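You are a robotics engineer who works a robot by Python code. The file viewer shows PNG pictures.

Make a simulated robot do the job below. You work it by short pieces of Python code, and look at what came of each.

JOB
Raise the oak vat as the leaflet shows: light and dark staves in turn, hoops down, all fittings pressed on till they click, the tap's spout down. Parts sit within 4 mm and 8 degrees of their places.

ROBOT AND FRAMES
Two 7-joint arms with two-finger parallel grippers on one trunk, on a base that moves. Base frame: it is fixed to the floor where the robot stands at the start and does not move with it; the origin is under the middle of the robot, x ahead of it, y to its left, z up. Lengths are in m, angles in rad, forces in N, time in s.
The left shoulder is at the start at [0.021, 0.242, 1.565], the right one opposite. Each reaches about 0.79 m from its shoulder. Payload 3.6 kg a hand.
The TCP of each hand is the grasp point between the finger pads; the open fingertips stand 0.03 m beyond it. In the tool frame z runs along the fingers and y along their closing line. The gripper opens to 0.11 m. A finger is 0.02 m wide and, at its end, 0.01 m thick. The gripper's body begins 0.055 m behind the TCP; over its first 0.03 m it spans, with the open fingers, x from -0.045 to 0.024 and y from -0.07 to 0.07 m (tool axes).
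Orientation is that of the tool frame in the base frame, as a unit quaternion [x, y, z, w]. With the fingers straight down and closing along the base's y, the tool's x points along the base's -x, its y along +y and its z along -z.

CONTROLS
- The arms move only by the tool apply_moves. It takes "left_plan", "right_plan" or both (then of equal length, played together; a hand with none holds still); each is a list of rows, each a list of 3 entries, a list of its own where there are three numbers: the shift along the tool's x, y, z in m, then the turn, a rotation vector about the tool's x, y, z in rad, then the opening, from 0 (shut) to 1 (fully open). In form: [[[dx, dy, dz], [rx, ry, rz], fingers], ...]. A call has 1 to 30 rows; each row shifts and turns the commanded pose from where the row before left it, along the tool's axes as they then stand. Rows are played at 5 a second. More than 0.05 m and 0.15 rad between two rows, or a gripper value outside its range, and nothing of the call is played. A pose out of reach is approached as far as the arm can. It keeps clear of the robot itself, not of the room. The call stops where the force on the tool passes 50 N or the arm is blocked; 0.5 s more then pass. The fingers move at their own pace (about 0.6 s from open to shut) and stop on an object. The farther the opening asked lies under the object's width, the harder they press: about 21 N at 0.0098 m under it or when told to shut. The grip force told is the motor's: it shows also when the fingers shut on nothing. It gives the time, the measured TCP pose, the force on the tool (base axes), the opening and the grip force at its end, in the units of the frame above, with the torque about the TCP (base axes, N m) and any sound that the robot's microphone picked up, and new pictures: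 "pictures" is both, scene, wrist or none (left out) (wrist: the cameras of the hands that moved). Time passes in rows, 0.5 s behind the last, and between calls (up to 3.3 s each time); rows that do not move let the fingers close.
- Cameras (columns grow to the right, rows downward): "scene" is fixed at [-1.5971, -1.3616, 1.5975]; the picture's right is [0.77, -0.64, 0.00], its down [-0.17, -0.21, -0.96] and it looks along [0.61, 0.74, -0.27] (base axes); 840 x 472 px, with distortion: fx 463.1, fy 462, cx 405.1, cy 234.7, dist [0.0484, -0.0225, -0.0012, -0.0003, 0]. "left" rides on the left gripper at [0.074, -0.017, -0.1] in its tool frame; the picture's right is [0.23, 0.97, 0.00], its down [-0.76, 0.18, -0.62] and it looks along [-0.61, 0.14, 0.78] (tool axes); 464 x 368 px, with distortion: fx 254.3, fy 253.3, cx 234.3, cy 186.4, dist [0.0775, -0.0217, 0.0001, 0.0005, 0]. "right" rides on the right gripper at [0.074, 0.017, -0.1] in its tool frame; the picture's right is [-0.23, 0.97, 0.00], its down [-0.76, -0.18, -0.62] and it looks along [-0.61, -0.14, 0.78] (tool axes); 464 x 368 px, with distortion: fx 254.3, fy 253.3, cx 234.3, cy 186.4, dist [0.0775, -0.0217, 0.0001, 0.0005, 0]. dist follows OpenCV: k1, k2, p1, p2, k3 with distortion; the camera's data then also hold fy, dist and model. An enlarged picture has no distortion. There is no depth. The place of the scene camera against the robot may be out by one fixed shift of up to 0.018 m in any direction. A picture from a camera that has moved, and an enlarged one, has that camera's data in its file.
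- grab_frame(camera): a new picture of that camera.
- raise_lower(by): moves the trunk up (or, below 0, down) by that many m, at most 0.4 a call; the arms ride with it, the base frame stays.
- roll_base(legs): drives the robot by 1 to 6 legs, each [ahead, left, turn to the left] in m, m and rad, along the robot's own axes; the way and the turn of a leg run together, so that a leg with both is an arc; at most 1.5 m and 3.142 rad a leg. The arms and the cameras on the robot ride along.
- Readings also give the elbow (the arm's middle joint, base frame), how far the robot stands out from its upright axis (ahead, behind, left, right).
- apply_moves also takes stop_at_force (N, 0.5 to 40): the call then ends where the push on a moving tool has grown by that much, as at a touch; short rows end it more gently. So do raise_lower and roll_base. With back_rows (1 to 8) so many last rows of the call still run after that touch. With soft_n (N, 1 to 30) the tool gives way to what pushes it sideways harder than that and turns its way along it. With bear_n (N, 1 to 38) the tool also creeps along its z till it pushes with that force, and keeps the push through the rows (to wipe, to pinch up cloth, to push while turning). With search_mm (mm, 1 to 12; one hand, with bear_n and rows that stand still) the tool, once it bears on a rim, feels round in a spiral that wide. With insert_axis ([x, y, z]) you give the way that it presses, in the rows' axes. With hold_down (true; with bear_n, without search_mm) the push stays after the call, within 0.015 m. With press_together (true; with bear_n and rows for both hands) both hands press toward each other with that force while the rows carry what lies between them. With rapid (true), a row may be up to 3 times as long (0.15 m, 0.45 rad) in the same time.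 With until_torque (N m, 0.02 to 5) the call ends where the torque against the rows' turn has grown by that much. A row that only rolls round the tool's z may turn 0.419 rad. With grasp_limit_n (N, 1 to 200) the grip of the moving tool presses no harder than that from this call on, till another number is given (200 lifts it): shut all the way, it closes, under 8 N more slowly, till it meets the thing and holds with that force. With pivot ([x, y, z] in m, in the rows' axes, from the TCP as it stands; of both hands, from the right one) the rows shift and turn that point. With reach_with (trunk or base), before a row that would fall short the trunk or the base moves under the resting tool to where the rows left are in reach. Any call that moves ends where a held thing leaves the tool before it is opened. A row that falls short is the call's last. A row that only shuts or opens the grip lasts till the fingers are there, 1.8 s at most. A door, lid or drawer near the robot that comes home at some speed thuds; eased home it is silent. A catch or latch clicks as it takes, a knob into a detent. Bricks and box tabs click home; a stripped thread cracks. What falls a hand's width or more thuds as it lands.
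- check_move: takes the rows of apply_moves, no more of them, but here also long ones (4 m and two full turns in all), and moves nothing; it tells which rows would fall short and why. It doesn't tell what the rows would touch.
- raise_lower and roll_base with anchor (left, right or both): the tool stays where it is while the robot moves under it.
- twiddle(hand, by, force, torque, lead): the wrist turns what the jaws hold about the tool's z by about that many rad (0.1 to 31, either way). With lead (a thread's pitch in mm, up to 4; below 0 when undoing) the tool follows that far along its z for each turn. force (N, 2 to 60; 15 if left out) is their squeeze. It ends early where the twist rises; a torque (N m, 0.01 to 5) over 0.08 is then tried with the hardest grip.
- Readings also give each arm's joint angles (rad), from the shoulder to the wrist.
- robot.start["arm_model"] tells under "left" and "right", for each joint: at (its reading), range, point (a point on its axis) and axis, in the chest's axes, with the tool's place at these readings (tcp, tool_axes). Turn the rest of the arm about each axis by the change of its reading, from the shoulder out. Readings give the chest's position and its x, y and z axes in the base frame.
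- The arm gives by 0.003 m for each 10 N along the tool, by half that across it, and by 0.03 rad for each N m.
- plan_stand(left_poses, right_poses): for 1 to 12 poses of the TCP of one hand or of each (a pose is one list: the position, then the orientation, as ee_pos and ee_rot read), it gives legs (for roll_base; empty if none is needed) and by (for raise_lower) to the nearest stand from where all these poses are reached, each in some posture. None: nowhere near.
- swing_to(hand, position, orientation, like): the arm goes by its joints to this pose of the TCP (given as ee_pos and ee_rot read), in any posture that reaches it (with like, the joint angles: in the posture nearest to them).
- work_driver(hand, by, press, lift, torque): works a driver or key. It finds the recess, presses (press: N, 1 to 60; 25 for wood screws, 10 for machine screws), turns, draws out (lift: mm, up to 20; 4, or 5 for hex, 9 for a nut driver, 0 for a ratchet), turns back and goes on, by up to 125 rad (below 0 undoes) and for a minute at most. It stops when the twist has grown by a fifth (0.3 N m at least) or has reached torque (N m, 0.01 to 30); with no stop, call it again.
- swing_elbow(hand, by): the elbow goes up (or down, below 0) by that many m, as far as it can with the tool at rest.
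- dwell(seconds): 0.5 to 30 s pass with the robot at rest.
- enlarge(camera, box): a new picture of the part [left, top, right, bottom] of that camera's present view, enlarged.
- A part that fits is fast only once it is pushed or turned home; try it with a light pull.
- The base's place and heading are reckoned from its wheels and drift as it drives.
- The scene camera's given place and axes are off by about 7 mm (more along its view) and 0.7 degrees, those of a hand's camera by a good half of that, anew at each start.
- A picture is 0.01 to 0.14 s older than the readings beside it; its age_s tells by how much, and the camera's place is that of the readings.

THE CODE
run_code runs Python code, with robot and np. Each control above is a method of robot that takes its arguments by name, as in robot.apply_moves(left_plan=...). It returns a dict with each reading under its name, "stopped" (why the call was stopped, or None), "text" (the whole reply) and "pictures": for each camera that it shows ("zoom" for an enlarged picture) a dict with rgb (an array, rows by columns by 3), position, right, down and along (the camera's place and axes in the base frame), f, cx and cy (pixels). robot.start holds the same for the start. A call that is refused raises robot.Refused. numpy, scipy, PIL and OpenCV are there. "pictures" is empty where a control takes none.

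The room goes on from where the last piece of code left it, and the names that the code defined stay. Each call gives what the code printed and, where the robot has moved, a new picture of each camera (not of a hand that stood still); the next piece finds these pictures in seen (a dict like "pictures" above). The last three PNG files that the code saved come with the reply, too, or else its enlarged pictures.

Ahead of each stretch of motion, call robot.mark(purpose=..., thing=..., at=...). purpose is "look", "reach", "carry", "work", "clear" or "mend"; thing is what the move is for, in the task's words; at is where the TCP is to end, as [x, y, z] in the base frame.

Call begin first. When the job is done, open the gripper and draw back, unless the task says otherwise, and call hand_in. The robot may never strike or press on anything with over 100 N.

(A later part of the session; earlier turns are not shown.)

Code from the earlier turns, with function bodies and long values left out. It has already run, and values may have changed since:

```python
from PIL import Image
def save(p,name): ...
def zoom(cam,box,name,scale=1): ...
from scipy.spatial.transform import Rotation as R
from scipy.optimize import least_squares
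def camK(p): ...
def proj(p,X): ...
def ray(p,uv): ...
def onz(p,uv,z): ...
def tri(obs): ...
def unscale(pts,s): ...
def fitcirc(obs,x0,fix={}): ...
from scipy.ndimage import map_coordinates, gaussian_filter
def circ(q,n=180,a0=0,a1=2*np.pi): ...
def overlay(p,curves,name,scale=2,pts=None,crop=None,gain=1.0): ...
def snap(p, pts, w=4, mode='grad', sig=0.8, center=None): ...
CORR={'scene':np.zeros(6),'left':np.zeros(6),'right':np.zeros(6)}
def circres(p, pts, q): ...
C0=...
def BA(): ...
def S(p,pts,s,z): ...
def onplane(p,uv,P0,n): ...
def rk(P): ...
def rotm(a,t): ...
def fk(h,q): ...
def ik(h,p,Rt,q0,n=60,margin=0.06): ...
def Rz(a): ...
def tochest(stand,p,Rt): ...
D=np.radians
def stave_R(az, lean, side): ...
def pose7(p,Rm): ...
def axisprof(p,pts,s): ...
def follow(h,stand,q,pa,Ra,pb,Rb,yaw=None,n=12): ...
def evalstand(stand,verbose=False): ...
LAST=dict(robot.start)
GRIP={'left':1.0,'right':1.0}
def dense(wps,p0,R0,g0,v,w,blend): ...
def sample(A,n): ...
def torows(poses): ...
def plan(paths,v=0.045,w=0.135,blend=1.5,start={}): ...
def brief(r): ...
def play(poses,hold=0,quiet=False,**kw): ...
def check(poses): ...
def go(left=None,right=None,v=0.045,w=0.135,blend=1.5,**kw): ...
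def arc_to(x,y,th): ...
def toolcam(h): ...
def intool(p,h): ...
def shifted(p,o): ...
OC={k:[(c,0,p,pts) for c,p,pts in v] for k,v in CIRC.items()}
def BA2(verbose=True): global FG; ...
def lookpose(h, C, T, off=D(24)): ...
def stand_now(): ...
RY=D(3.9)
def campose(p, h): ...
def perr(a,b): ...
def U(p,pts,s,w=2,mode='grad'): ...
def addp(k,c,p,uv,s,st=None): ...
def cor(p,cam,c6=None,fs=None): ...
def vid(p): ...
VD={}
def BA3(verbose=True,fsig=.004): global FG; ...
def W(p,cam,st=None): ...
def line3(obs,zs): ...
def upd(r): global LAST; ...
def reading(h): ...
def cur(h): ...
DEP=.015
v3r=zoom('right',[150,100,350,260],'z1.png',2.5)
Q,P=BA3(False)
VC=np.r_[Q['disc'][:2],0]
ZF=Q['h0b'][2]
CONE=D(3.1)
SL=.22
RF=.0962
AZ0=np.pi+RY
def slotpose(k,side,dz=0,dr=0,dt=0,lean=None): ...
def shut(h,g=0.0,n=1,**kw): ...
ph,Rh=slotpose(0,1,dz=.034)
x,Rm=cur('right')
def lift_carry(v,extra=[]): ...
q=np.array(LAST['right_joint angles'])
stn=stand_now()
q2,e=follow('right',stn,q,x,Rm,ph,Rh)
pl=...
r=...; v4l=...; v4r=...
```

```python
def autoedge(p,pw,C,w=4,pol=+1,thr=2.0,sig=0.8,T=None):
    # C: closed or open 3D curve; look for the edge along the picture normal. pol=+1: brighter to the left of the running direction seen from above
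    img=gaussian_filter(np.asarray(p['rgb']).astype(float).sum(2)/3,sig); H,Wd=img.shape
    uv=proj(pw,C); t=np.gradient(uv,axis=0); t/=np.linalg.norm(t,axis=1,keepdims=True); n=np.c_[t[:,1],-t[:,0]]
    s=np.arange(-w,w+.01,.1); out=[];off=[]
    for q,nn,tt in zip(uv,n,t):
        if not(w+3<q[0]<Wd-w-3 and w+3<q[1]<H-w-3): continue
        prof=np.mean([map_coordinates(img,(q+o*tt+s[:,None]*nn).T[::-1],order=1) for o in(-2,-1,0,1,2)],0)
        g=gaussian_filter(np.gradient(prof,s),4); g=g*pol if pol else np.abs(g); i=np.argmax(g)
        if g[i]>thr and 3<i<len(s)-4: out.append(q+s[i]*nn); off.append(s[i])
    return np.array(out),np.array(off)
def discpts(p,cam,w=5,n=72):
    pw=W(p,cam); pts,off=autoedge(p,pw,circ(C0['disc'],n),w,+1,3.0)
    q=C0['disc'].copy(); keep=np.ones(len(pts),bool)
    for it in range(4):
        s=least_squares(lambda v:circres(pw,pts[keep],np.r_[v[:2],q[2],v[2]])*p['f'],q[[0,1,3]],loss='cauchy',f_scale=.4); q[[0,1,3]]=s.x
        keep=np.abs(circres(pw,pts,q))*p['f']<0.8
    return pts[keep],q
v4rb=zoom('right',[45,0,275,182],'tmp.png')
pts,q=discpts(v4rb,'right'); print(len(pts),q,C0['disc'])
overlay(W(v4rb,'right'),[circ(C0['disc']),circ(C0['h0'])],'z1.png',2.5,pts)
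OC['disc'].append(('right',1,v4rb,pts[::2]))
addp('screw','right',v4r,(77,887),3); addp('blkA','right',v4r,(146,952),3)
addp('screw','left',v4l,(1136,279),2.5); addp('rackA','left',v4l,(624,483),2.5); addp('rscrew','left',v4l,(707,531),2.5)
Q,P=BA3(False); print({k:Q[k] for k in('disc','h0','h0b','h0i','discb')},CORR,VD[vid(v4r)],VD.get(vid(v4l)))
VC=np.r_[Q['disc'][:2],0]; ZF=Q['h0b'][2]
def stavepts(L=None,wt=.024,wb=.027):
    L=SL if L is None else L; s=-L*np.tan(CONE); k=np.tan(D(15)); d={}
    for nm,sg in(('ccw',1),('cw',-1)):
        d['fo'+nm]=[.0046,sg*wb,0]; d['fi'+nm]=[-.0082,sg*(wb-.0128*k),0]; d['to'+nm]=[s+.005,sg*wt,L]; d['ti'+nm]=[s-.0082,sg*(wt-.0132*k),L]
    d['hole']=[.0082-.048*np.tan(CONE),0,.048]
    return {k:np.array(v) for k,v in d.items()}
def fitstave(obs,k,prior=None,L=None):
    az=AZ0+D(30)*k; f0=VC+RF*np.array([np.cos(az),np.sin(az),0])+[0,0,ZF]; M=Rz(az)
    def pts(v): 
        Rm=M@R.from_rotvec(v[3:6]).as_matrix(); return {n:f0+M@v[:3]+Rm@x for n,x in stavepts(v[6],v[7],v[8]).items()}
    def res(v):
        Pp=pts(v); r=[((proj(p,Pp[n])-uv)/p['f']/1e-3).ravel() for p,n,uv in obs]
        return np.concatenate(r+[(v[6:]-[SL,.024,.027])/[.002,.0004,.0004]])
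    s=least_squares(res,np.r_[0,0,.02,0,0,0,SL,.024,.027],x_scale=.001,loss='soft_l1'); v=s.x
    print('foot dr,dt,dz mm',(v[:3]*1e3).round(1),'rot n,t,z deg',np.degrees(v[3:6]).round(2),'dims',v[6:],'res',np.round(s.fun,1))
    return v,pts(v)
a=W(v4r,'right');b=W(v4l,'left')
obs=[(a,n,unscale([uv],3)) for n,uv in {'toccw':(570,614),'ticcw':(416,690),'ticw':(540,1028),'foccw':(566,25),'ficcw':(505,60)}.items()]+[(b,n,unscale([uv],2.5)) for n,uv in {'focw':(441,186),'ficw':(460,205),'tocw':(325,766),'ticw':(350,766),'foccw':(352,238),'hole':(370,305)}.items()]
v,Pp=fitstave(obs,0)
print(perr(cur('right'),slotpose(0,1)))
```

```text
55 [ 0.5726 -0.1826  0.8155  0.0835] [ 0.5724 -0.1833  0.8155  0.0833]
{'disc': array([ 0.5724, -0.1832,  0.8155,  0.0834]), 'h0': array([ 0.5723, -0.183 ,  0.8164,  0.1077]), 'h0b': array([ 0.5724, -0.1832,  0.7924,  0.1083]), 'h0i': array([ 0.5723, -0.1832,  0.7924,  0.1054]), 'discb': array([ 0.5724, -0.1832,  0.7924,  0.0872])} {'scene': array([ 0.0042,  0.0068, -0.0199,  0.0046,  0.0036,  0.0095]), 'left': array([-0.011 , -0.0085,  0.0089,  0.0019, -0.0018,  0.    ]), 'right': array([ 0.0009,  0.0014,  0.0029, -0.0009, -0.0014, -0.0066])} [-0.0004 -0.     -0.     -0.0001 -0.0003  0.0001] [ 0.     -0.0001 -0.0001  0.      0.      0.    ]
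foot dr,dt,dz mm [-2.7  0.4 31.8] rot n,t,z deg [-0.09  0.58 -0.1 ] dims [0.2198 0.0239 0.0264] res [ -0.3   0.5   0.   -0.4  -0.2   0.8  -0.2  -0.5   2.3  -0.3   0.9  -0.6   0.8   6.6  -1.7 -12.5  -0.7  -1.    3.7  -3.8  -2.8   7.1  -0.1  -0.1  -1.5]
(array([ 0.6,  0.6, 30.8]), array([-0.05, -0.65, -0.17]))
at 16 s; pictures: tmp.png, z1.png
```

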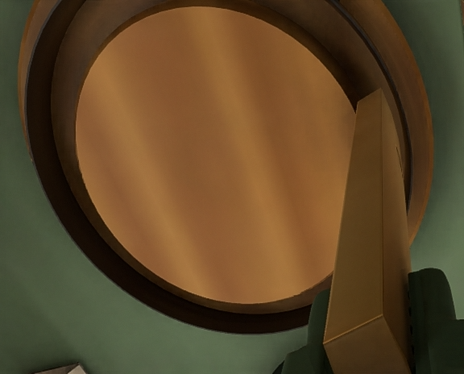

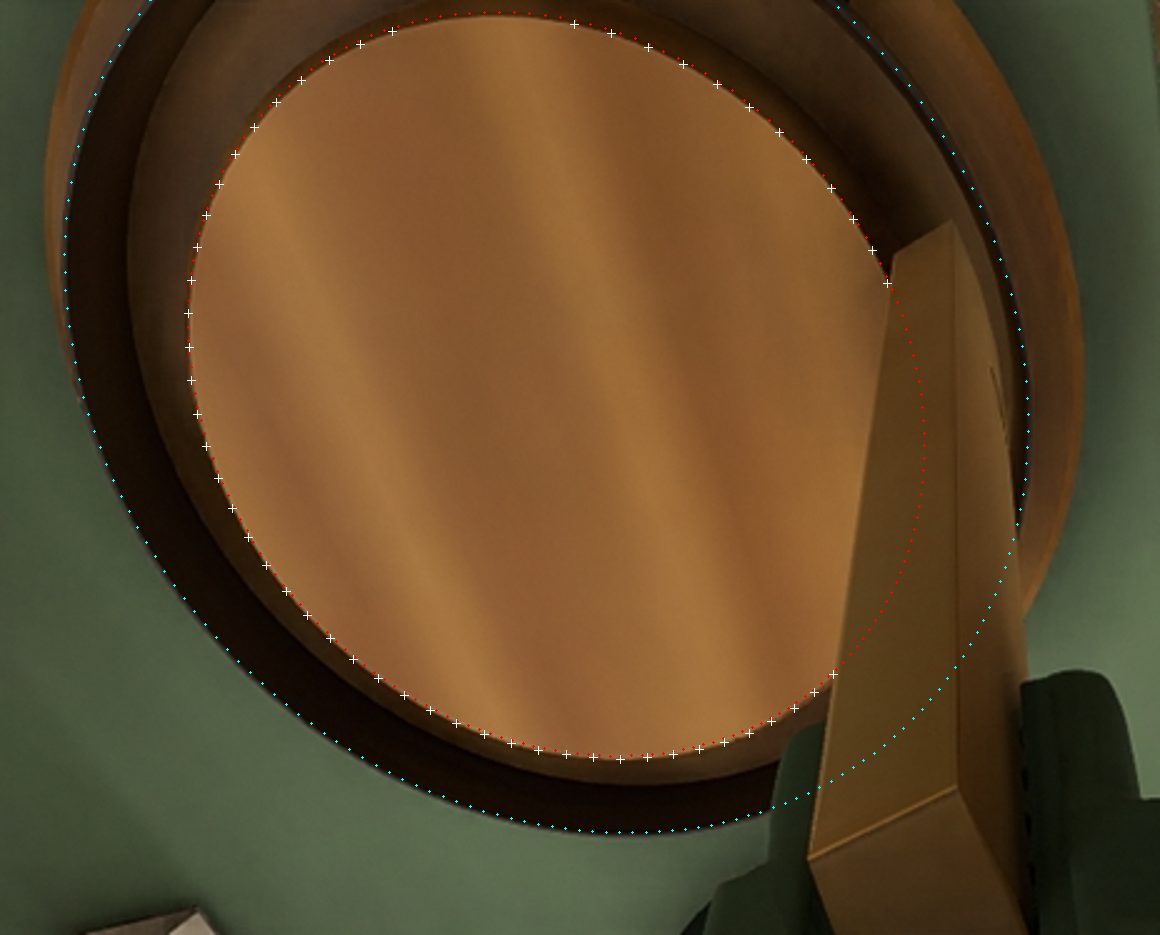

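```python
p1,R1=slotpose(0,1,dz=.027); p2,_=slotpose(0,1,dz=-.002)
r=go(right=[(p1,R1,0),(p2,R1,0)],v=.006,w=.01,blend=1,stop_at_force=4,pictures='wrist')
print(perr(cur('right'),slotpose(0,1)))
v5r=zoom('right',[150,40,370,250],'z1.png',3)
v5l=zoom('left',[100,0,330,230],'z2.png',2.5)
```

```text
t=18.7 stopped=stopped in row 8 (right hand): the force on the tool changed by as much as was asked; the commanded pose now lies on the row's line, as far along as the tool got
 left p=[0.3656 0.0489 1.0855] F=[0.1, 1.0, -0.5] M=[-0.05, -0.01, -0.03] w=0.1097 gf=0.2 q=[ 0.38  0.57 -0.46  1.45  1.84 -1.74 -0.85]
 right p=[ 0.488  -0.1883  0.997 ] F=[0.4, -0.2, -0.7] M=[-0.01, 0.01, 0.0] w=0.0164 gf=21.0 q=[ 0.1  -0.06 -0.61  1.54  2.51  2.06  2.32] 
 right joints allow a turn about the tool's z of: [0.0, -5.585] | stopped in row 8 (right hand): the force on the tool changed by as much as was asked; the commanded pose now lies on the row's line, as far along as the tool got
 err right [0.6 0.6 1.7] mm [-0.1  -0.03 -0.21] deg; rows 8
(array([ 0.6,  0.6, -0.3]), array([-0.1 , -0.03, -0.21]))
at 19 s; pictures: scene, right, z1.png, z2.png
```

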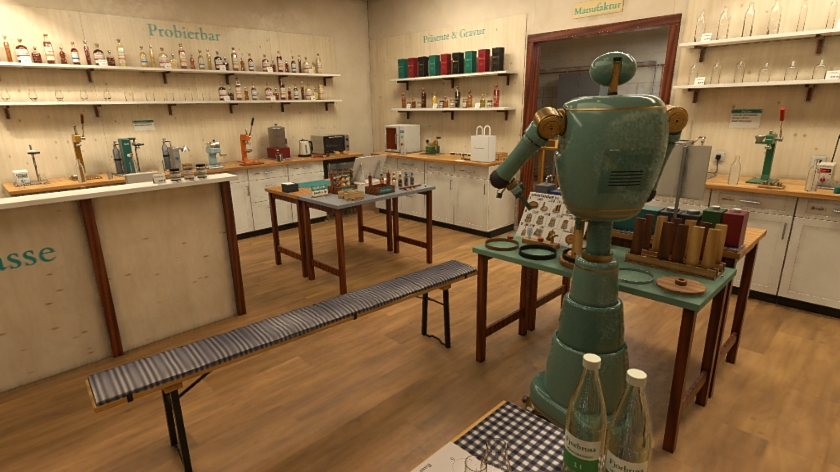

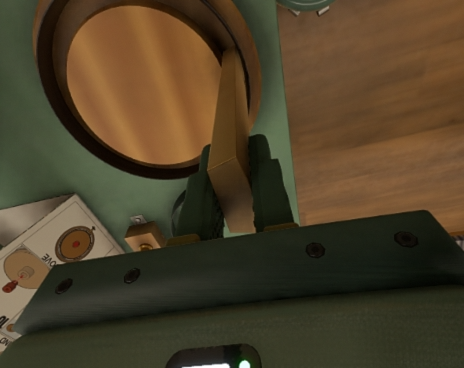

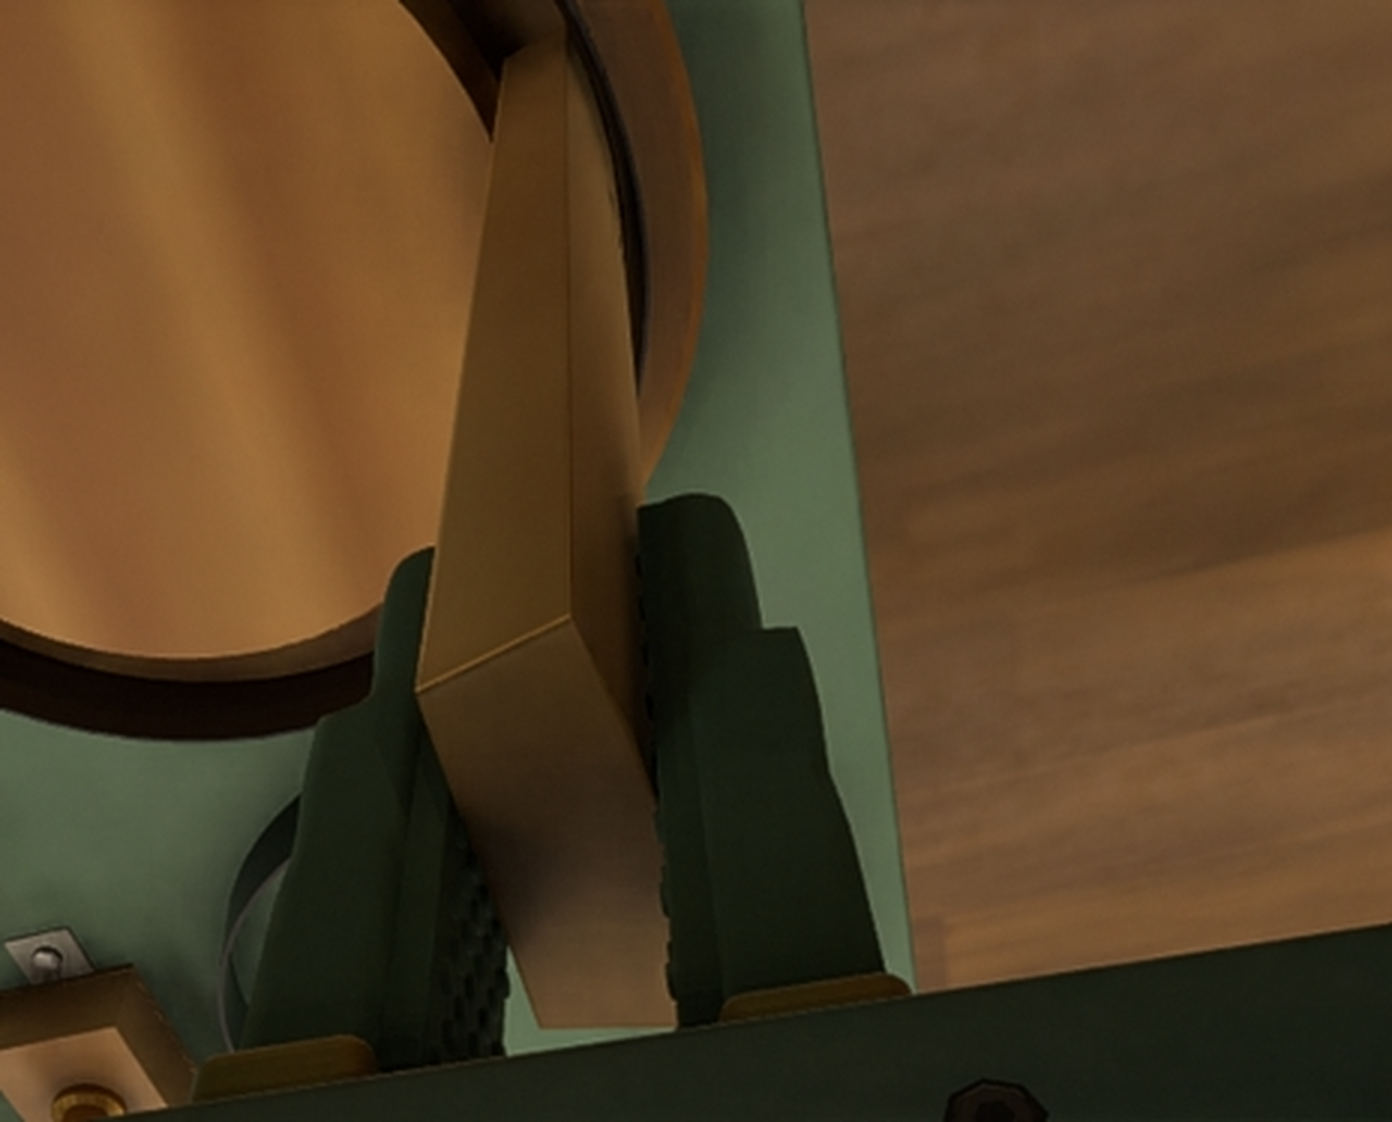

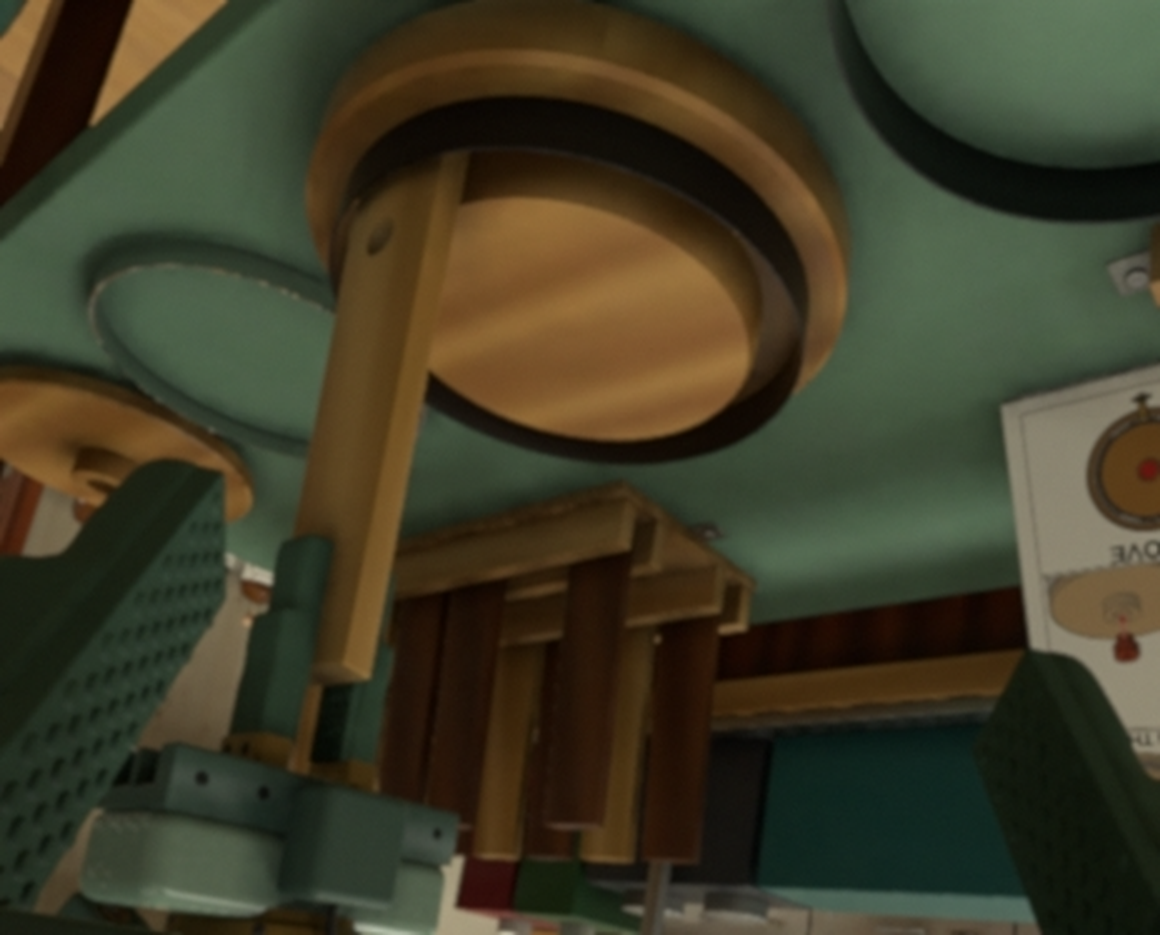

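```python
robot.mark(purpose='clear',thing='light stave with the tap hole',at=list(map(float,cur('right')[0])))
r=upd(robot.apply_moves(right_plan=[[[0,0,0],[0,0,0],.2],[[0,0,0],[0,0,0],.3],[[0,0,0],[0,0,0],.42]],pictures='wrist')); GRIP['right']=.42; brief(r)
v6r=zoom('right',[150,40,370,250],'z1.png',3)
v6l=zoom('left',[100,0,330,230],'z2.png',2.5)
```

```text
t=19.6 stopped=None
 left p=[0.3654 0.049  1.0855] F=[-0.7, 0.2, -0.4] M=[0.01, -0.01, 0.03] w=0.1097 gf=0.1 q=[ 0.38  0.57 -0.46  1.45  1.84 -1.74 -0.85]
 right p=[ 0.4879 -0.1889  0.997 ] F=[-0.2, -1.2, 0.2] M=[-0.01, 0.01, 0.0] w=0.0461 gf=0.0 q=[ 0.11 -0.06 -0.61  1.54  2.51  2.05  2.31] 
 right joints allow a turn about the tool's z of: [0.0, -5.585]
at 20 s; pictures: scene, right, z1.png, z2.png
```

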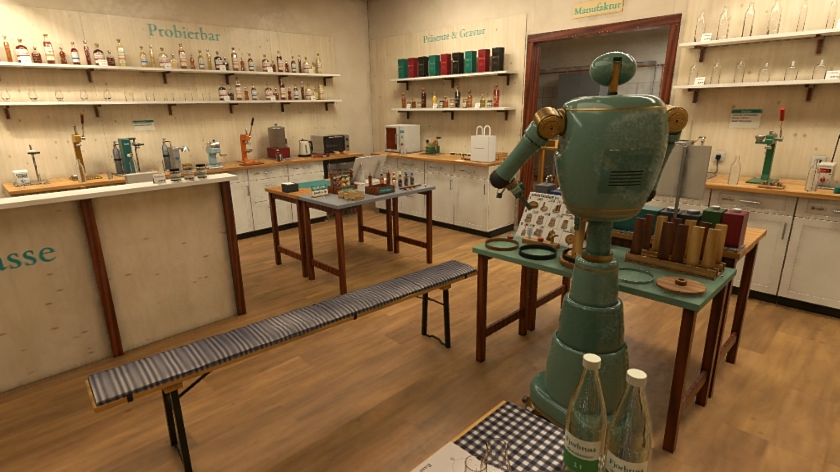

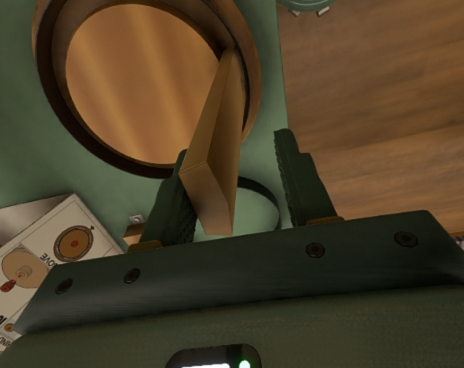

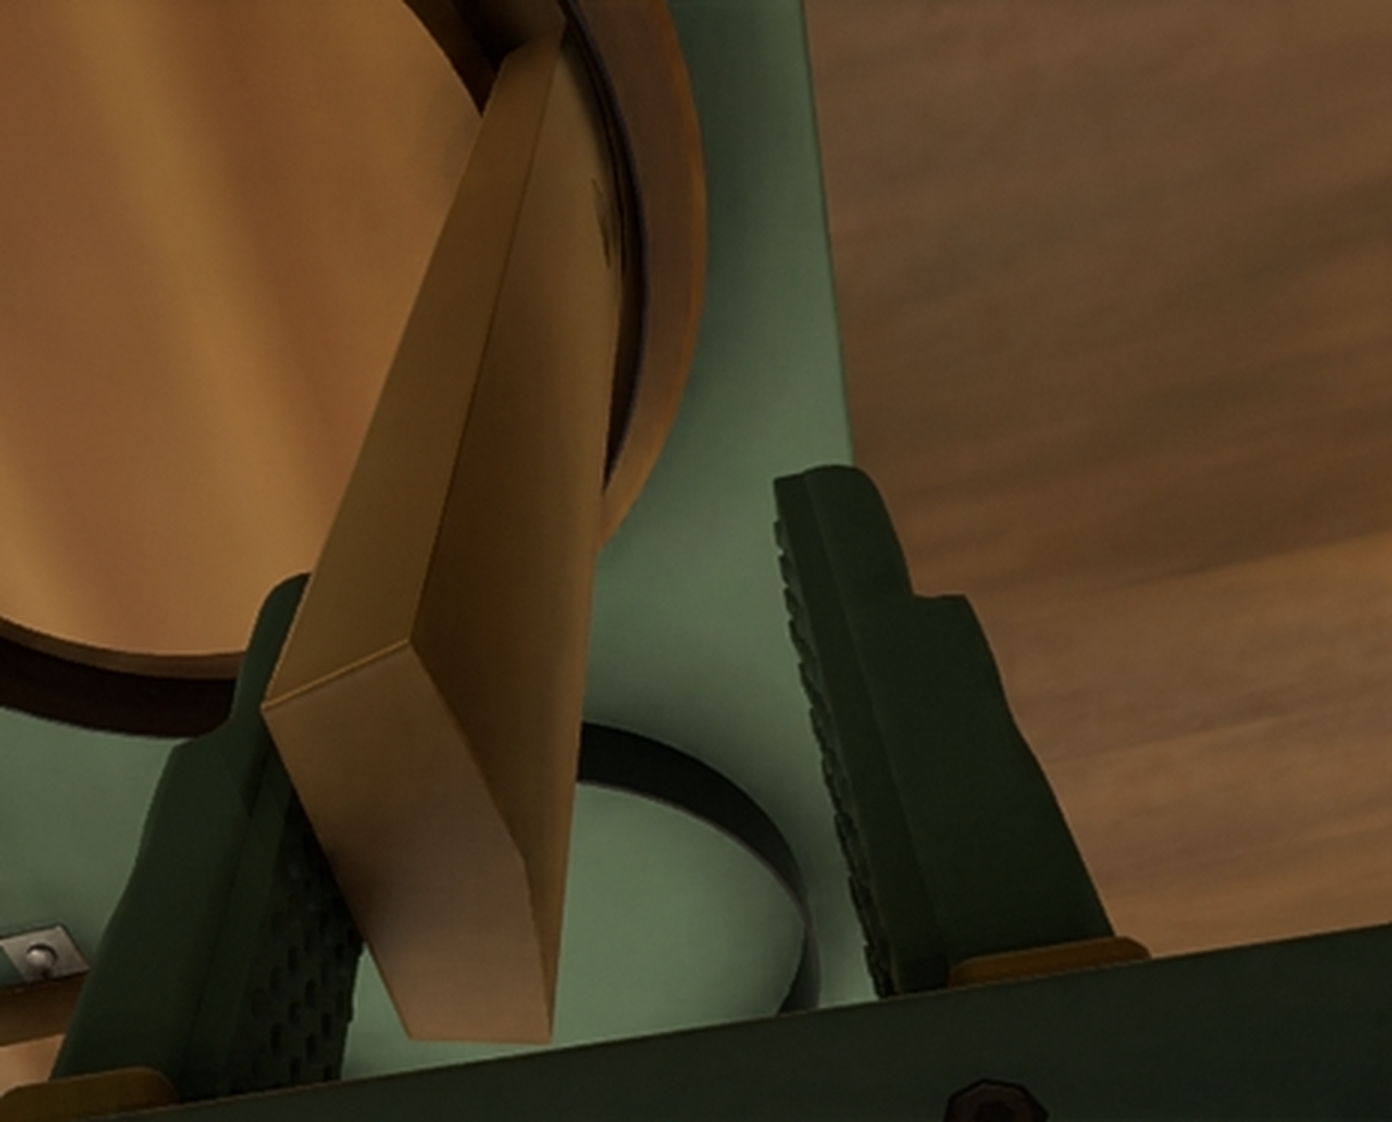

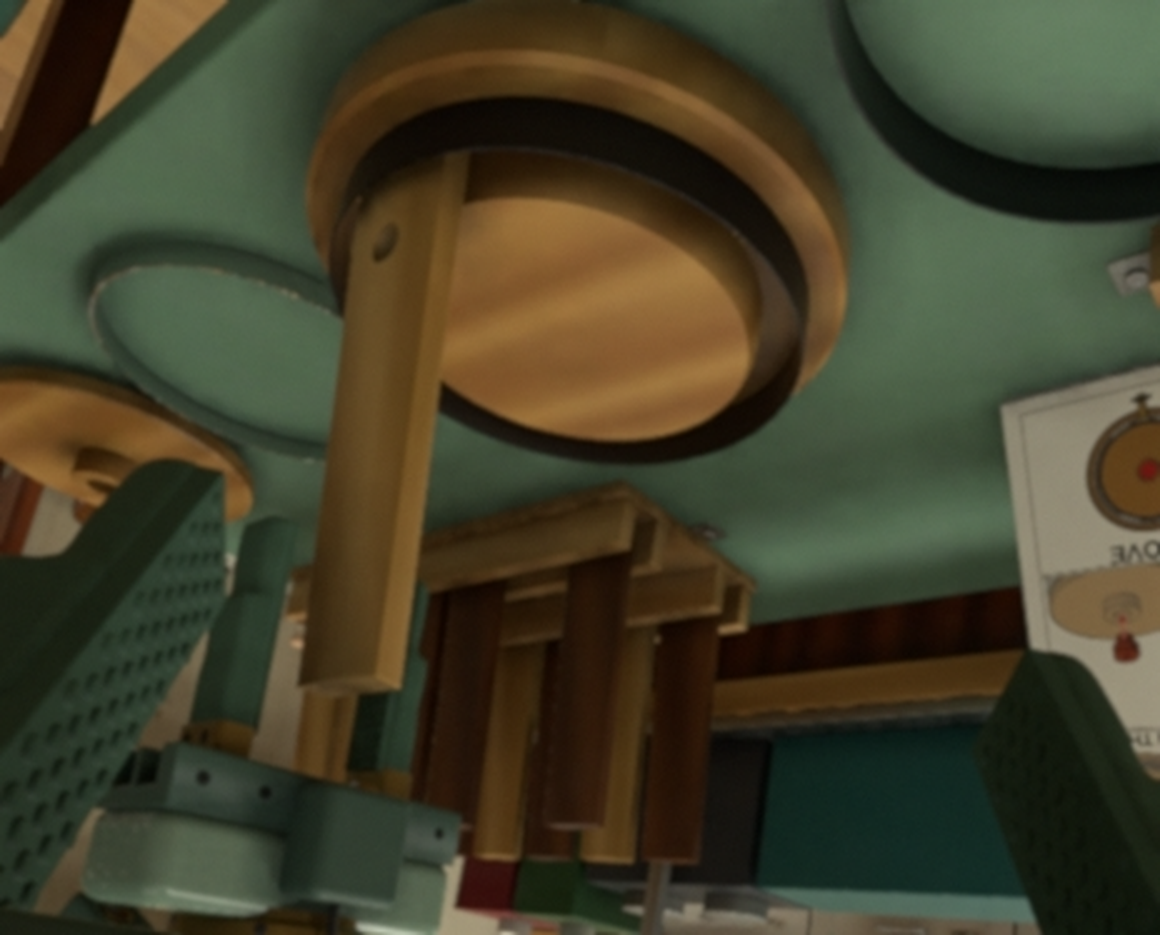

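```python
def obsl(p,cam,d,s): 
    w=W(p,cam); return [(w,n,unscale([uv],s)) for n,uv in d.items()]
v5,P5=fitstave(obsl(v5r,'right',{'toccw':(570,614),'ticcw':(416,690),'ticw':(540,1026),'foccw':(566,25),'ficcw':(505,60)},3)+obsl(v5l,'left',{'tocw':(345,668),'ticw':(370,680),'hole':(380,237)},2.5),0)
v6,P6=fitstave(obsl(v6r,'right',{'toccw':(410,641),'ticcw':(263,709),'ticw':(411,1037),'tocw':(551,1043),'foccw':(564,27),'ficcw':(503,60)},3)+obsl(v6l,'left',{'tocw':(375,677),'ticw':(399,688),'hole':(385,242)},2.5),0)
x,Rm=campose(v6r,'right')
for n in('ticcw','ticw','toccw','tocw'): print(n,(Rm.T@(P6[n]-x)*1e3).round(1))
x,Rm=campose(v5r,'right')
for n in('ticcw','ticw','toccw','tocw'): print(n,(Rm.T@(P5[n]-x)*1e3).round(1))
v7r=zoom('right',[190,20,280,92],'z1.png',2.5)
im=np.asarray(v7r['rgb']).astype(float); Image.fromarray(np.clip(255*(im/255)**.55,0,255).astype('uint8')).resize((1160,935),Image.LANCZOS).save('z1.png')
```

```text
foot dr,dt,dz mm [-0.6 -0.3 -1. ] rot n,t,z deg [-0.36  0.02  0.02] dims [0.2214 0.0237 0.0268] res [-0.2  0.2  0.2 -0.3 -0.3  0.7 -0.4 -0.3  2.4 -0.1 -0.8 -2.7 -0.8 -0.5  3.4  0.6  0.7 -0.8 -0.4]
foot dr,dt,dz mm [-0.4  0.2 -1.2] rot n,t,z deg [-0.22 -3.11 -0.07] dims [0.2214 0.0239 0.0268] res [-0.8  0.3  0.9 -0.5 -0.   1.4 -0.7 -0.  -0.5 -0.6  2.2  0.1 -1.5 -2.  -1.7 -1.1  2.7  0.5  0.7 -0.3 -0.5]
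ticcw [ 21.9 -20.9 -14.6]
ticw [-18.8 -21.  -15. ]
toccw [ 25.4  -7.7 -14.6]
tocw [-22.4  -7.8 -15. ]
ticcw [ 21.7  -8.1 -15.8]
ticw [-18.6  -8.  -16.1]
toccw [ 25.3   5.1 -15.1]
tocw [-22.1   5.2 -15.5]
at 20 s; pictures: z1.png
```

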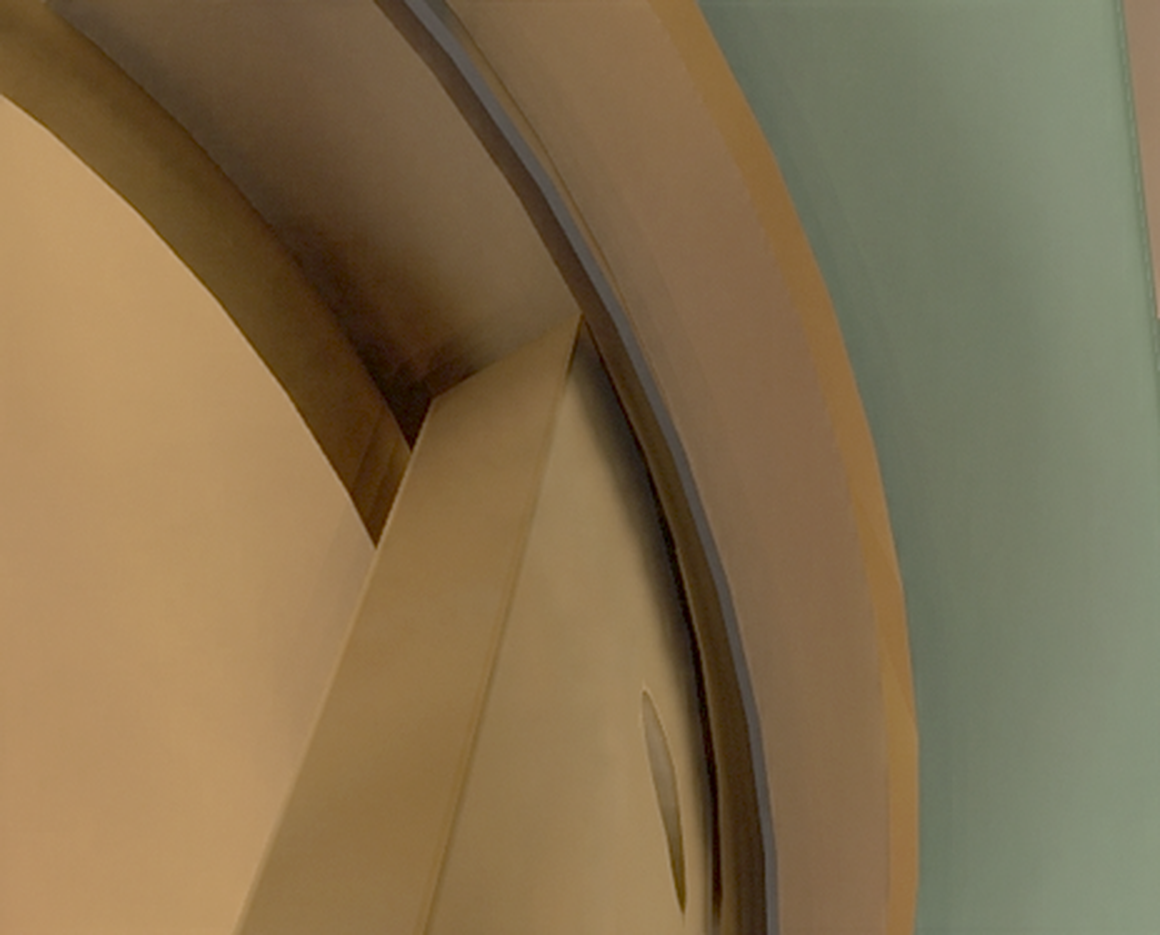

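```python
robot.mark(purpose='mend',thing='light stave with the tap hole',at=list(map(float,cur('right')[0])))
r=upd(robot.apply_moves(right_plan=[[[0,0,0],[0,0,0],.28],[[0,0,0],[0,0,0],.18],[[0,0,0],[0,0,0],0],[[0,0,0],[0,0,0],0]])); GRIP['right']=0; brief(r)
x,Rm=cur('right')
# turn about the TCP so that the foot goes 2.6 mm inward (tool -y)
a=0.0026/0.205
r=upd(robot.apply_moves(right_plan=[[[0,0,0],[a/2,0,0],0],[[0,0,0],[a/2,0,0],0],[[0,0,0],[0,0,0],0],[[0,0,0],[0,0,0],0]],pictures='wrist')); brief(r)
print(perr(cur('right'),slotpose(0,1)))
v8r=zoom('right',[150,40,370,250],'z1.png',3)
def gam(p,name,scale=2.5,g=.55):
    im=np.asarray(p['rgb']).astype(float); im=Image.fromarray(np.clip(255*(im/255)**g,0,255).astype('uint8')); im.resize((int(im.width*scale),int(im.height*scale)),Image.LANCZOS).save(name)
v8f=robot.enlarge(camera='right',box=[190,20,280,92])['pictures']['zoom']; gam(v8f,'z2.png')
```

```text
t=20.9 stopped=None
 left p=[0.3654 0.0489 1.0855] F=[0.4, -0.6, 1.0] M=[-0.03, -0.02, 0.03] w=0.1097 gf=0.1 q=[ 0.38  0.57 -0.46  1.45  1.84 -1.74 -0.85]
 right p=[ 0.4879 -0.1883  0.9977] F=[0.1, -0.2, 0.4] M=[-0.03, 0.06, 0.03] w=0.0162 gf=20.8 q=[ 0.11 -0.06 -0.61  1.54  2.51  2.06  2.31] 
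 right joints allow a turn about the tool's z of: [0.0, -5.585]
t=21.8 stopped=None
 left p=[0.3653 0.0489 1.0855] F=[-1.2, 0.1, -0.6] M=[0.0, 0.02, 0.0] w=0.1097 gf=0.0 q=[ 0.38  0.57 -0.46  1.45  1.84 -1.74 -0.85]
 right p=[ 0.4882 -0.1891  0.9977] F=[-0.6, -0.9, 0.9] M=[-0.04, 0.15, -0.01] w=0.0162 gf=20.8 q=[ 0.1  -0.06 -0.61  1.54  2.5   2.06  2.31] 
 right joints allow a turn about the tool's z of: [0.0, -5.585]
(array([-0.3, -0.1,  0.1]), array([-0.18, -0.42,  0.11]))
at 22 s; pictures: scene, right, z1.png, z2.png
```

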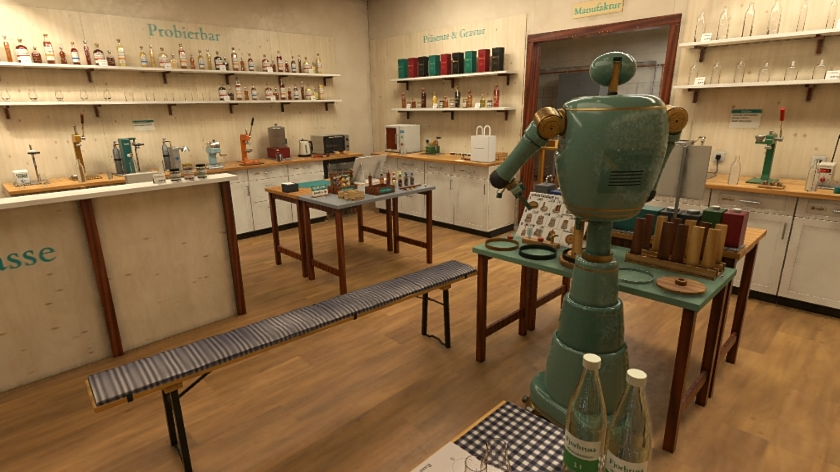

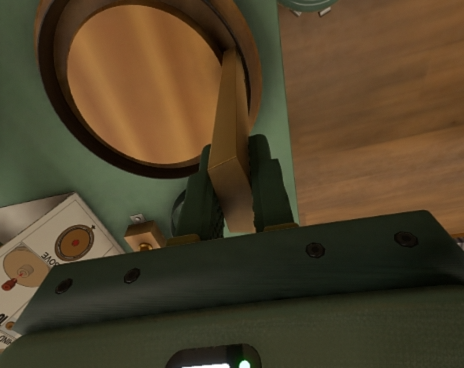

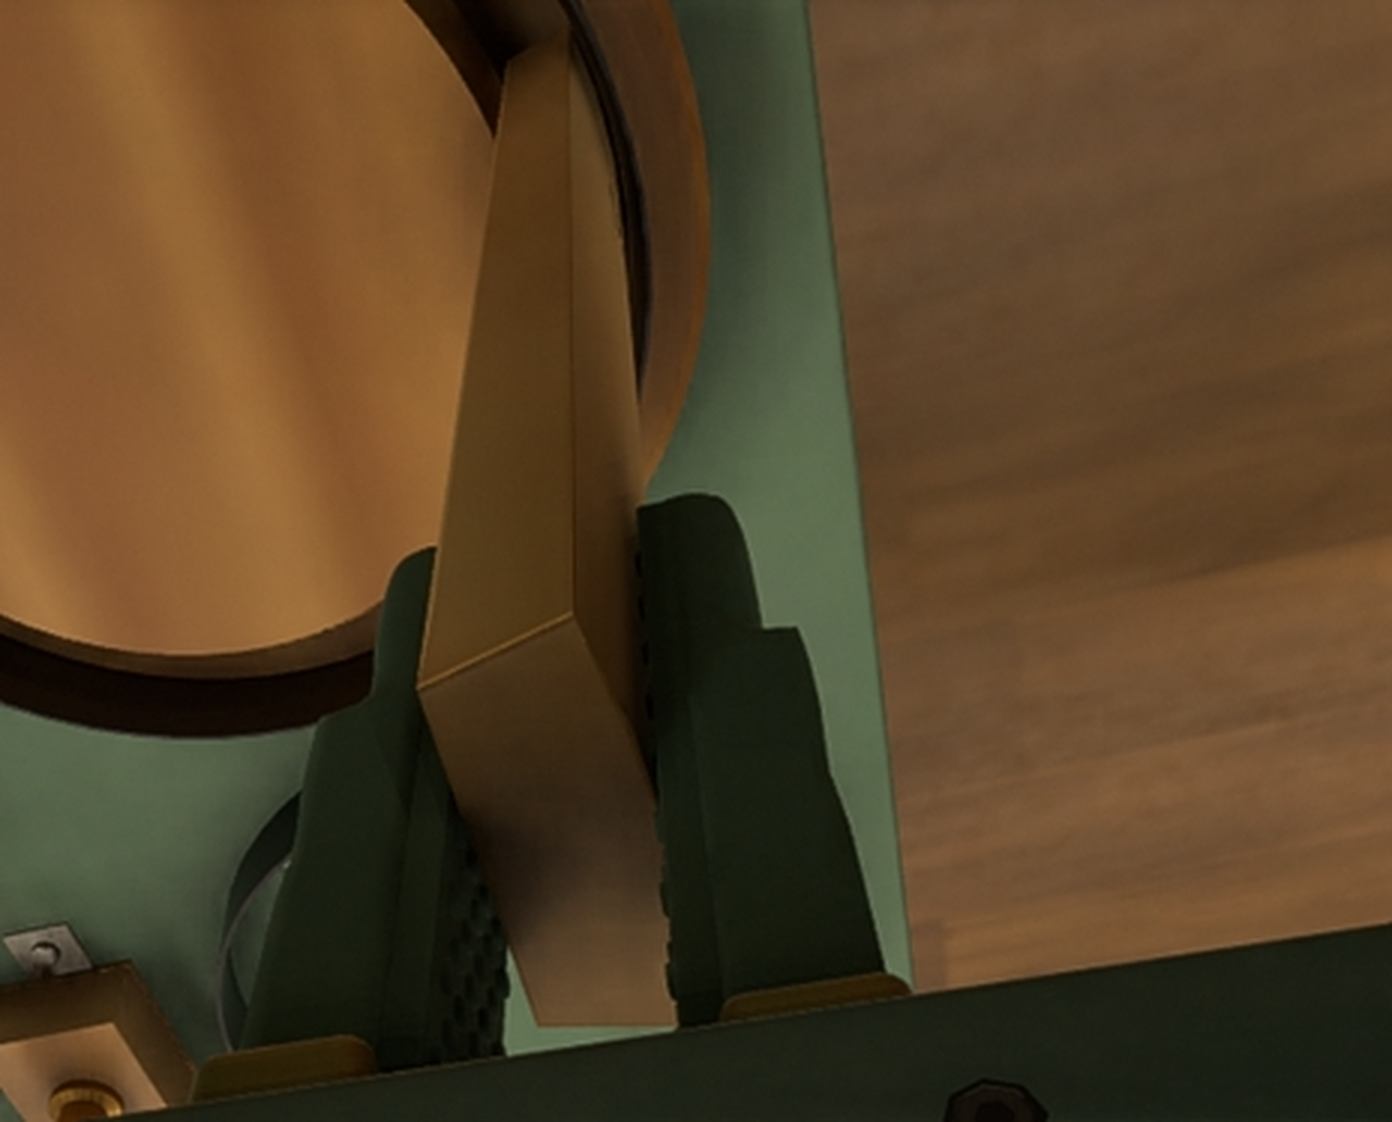

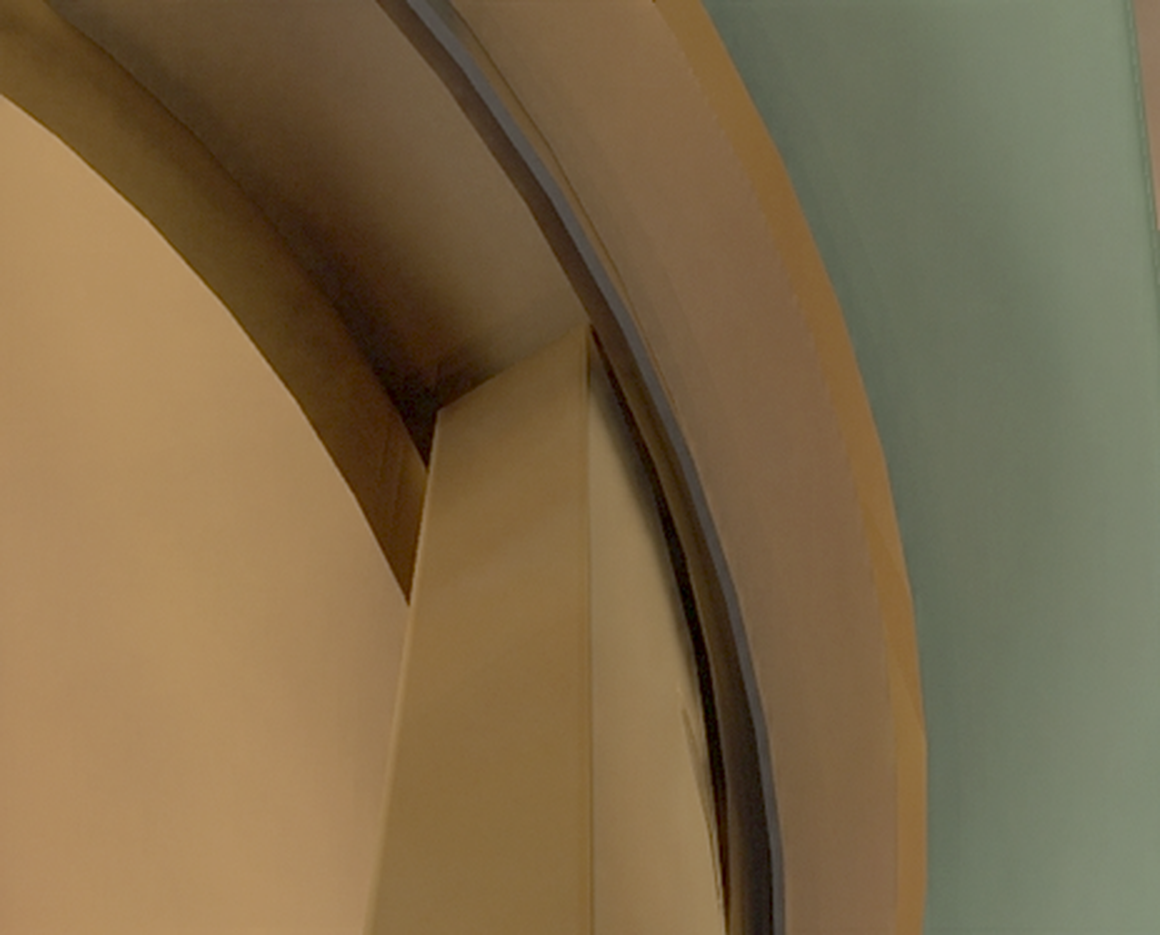

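```python
a=0.002/0.205
r=upd(robot.apply_moves(right_plan=[[[0,0,-.0003],[a/2,0,0],0],[[0,0,0],[a/2,0,0],0],[[0,0,.0003],[0,0,0],0],[[0,0,0],[0,0,0],0]],pictures='wrist')); brief(r)
v9f=robot.enlarge(camera='right',box=[190,20,280,92])['pictures']['zoom']; gam(v9f,'z1.png')
r=upd(robot.apply_moves(right_plan=[[[0,0,0],[0,0,0],.15],[[0,0,0],[0,0,0],.2],[[0,0,0],[0,0,0],.3],[[0,0,0],[0,0,0],.42]],pictures='wrist')); GRIP['right']=.42; brief(r)
v10r=zoom('right',[150,40,370,250],'z2.png',3)
v10f=robot.enlarge(camera='right',box=[190,20,280,92])['pictures']['zoom']; gam(v10f,'z3.png')
```

```text
t=22.9 stopped=None
 left p=[0.3652 0.0488 1.0855] F=[0.1, 0.2, 0.0] M=[0.0, -0.01, -0.02] w=0.1097 gf=0.1 q=[ 0.38  0.57 -0.46  1.45  1.84 -1.74 -0.85]
 right p=[ 0.4881 -0.1891  0.9977] F=[-2.1, 0.4, 1.5] M=[-0.01, 0.36, -0.03] w=0.0162 gf=21.2 q=[ 0.1  -0.06 -0.61  1.54  2.5   2.06  2.32] 
 right joints allow a turn about the tool's z of: [0.0, -5.585]
t=24.5 stopped=None
 left p=[0.3654 0.0489 1.0855] F=[-0.7, 0.8, -0.1] M=[-0.03, 0.02, 0.01] w=0.1097 gf=0.1 q=[ 0.38  0.57 -0.46  1.45  1.84 -1.74 -0.85]
 right p=[ 0.488  -0.1892  0.9966] F=[-0.2, -0.6, 0.2] M=[0.0, -0.02, 0.02] w=0.0460 gf=0.0 q=[ 0.1  -0.06 -0.62  1.55  2.49  2.05  2.32] 
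 right joints allow a turn about the tool's z of: [0.0, -5.585]
at 25 s; pictures: scene, right, z1.png, z2.png, z3.png
```

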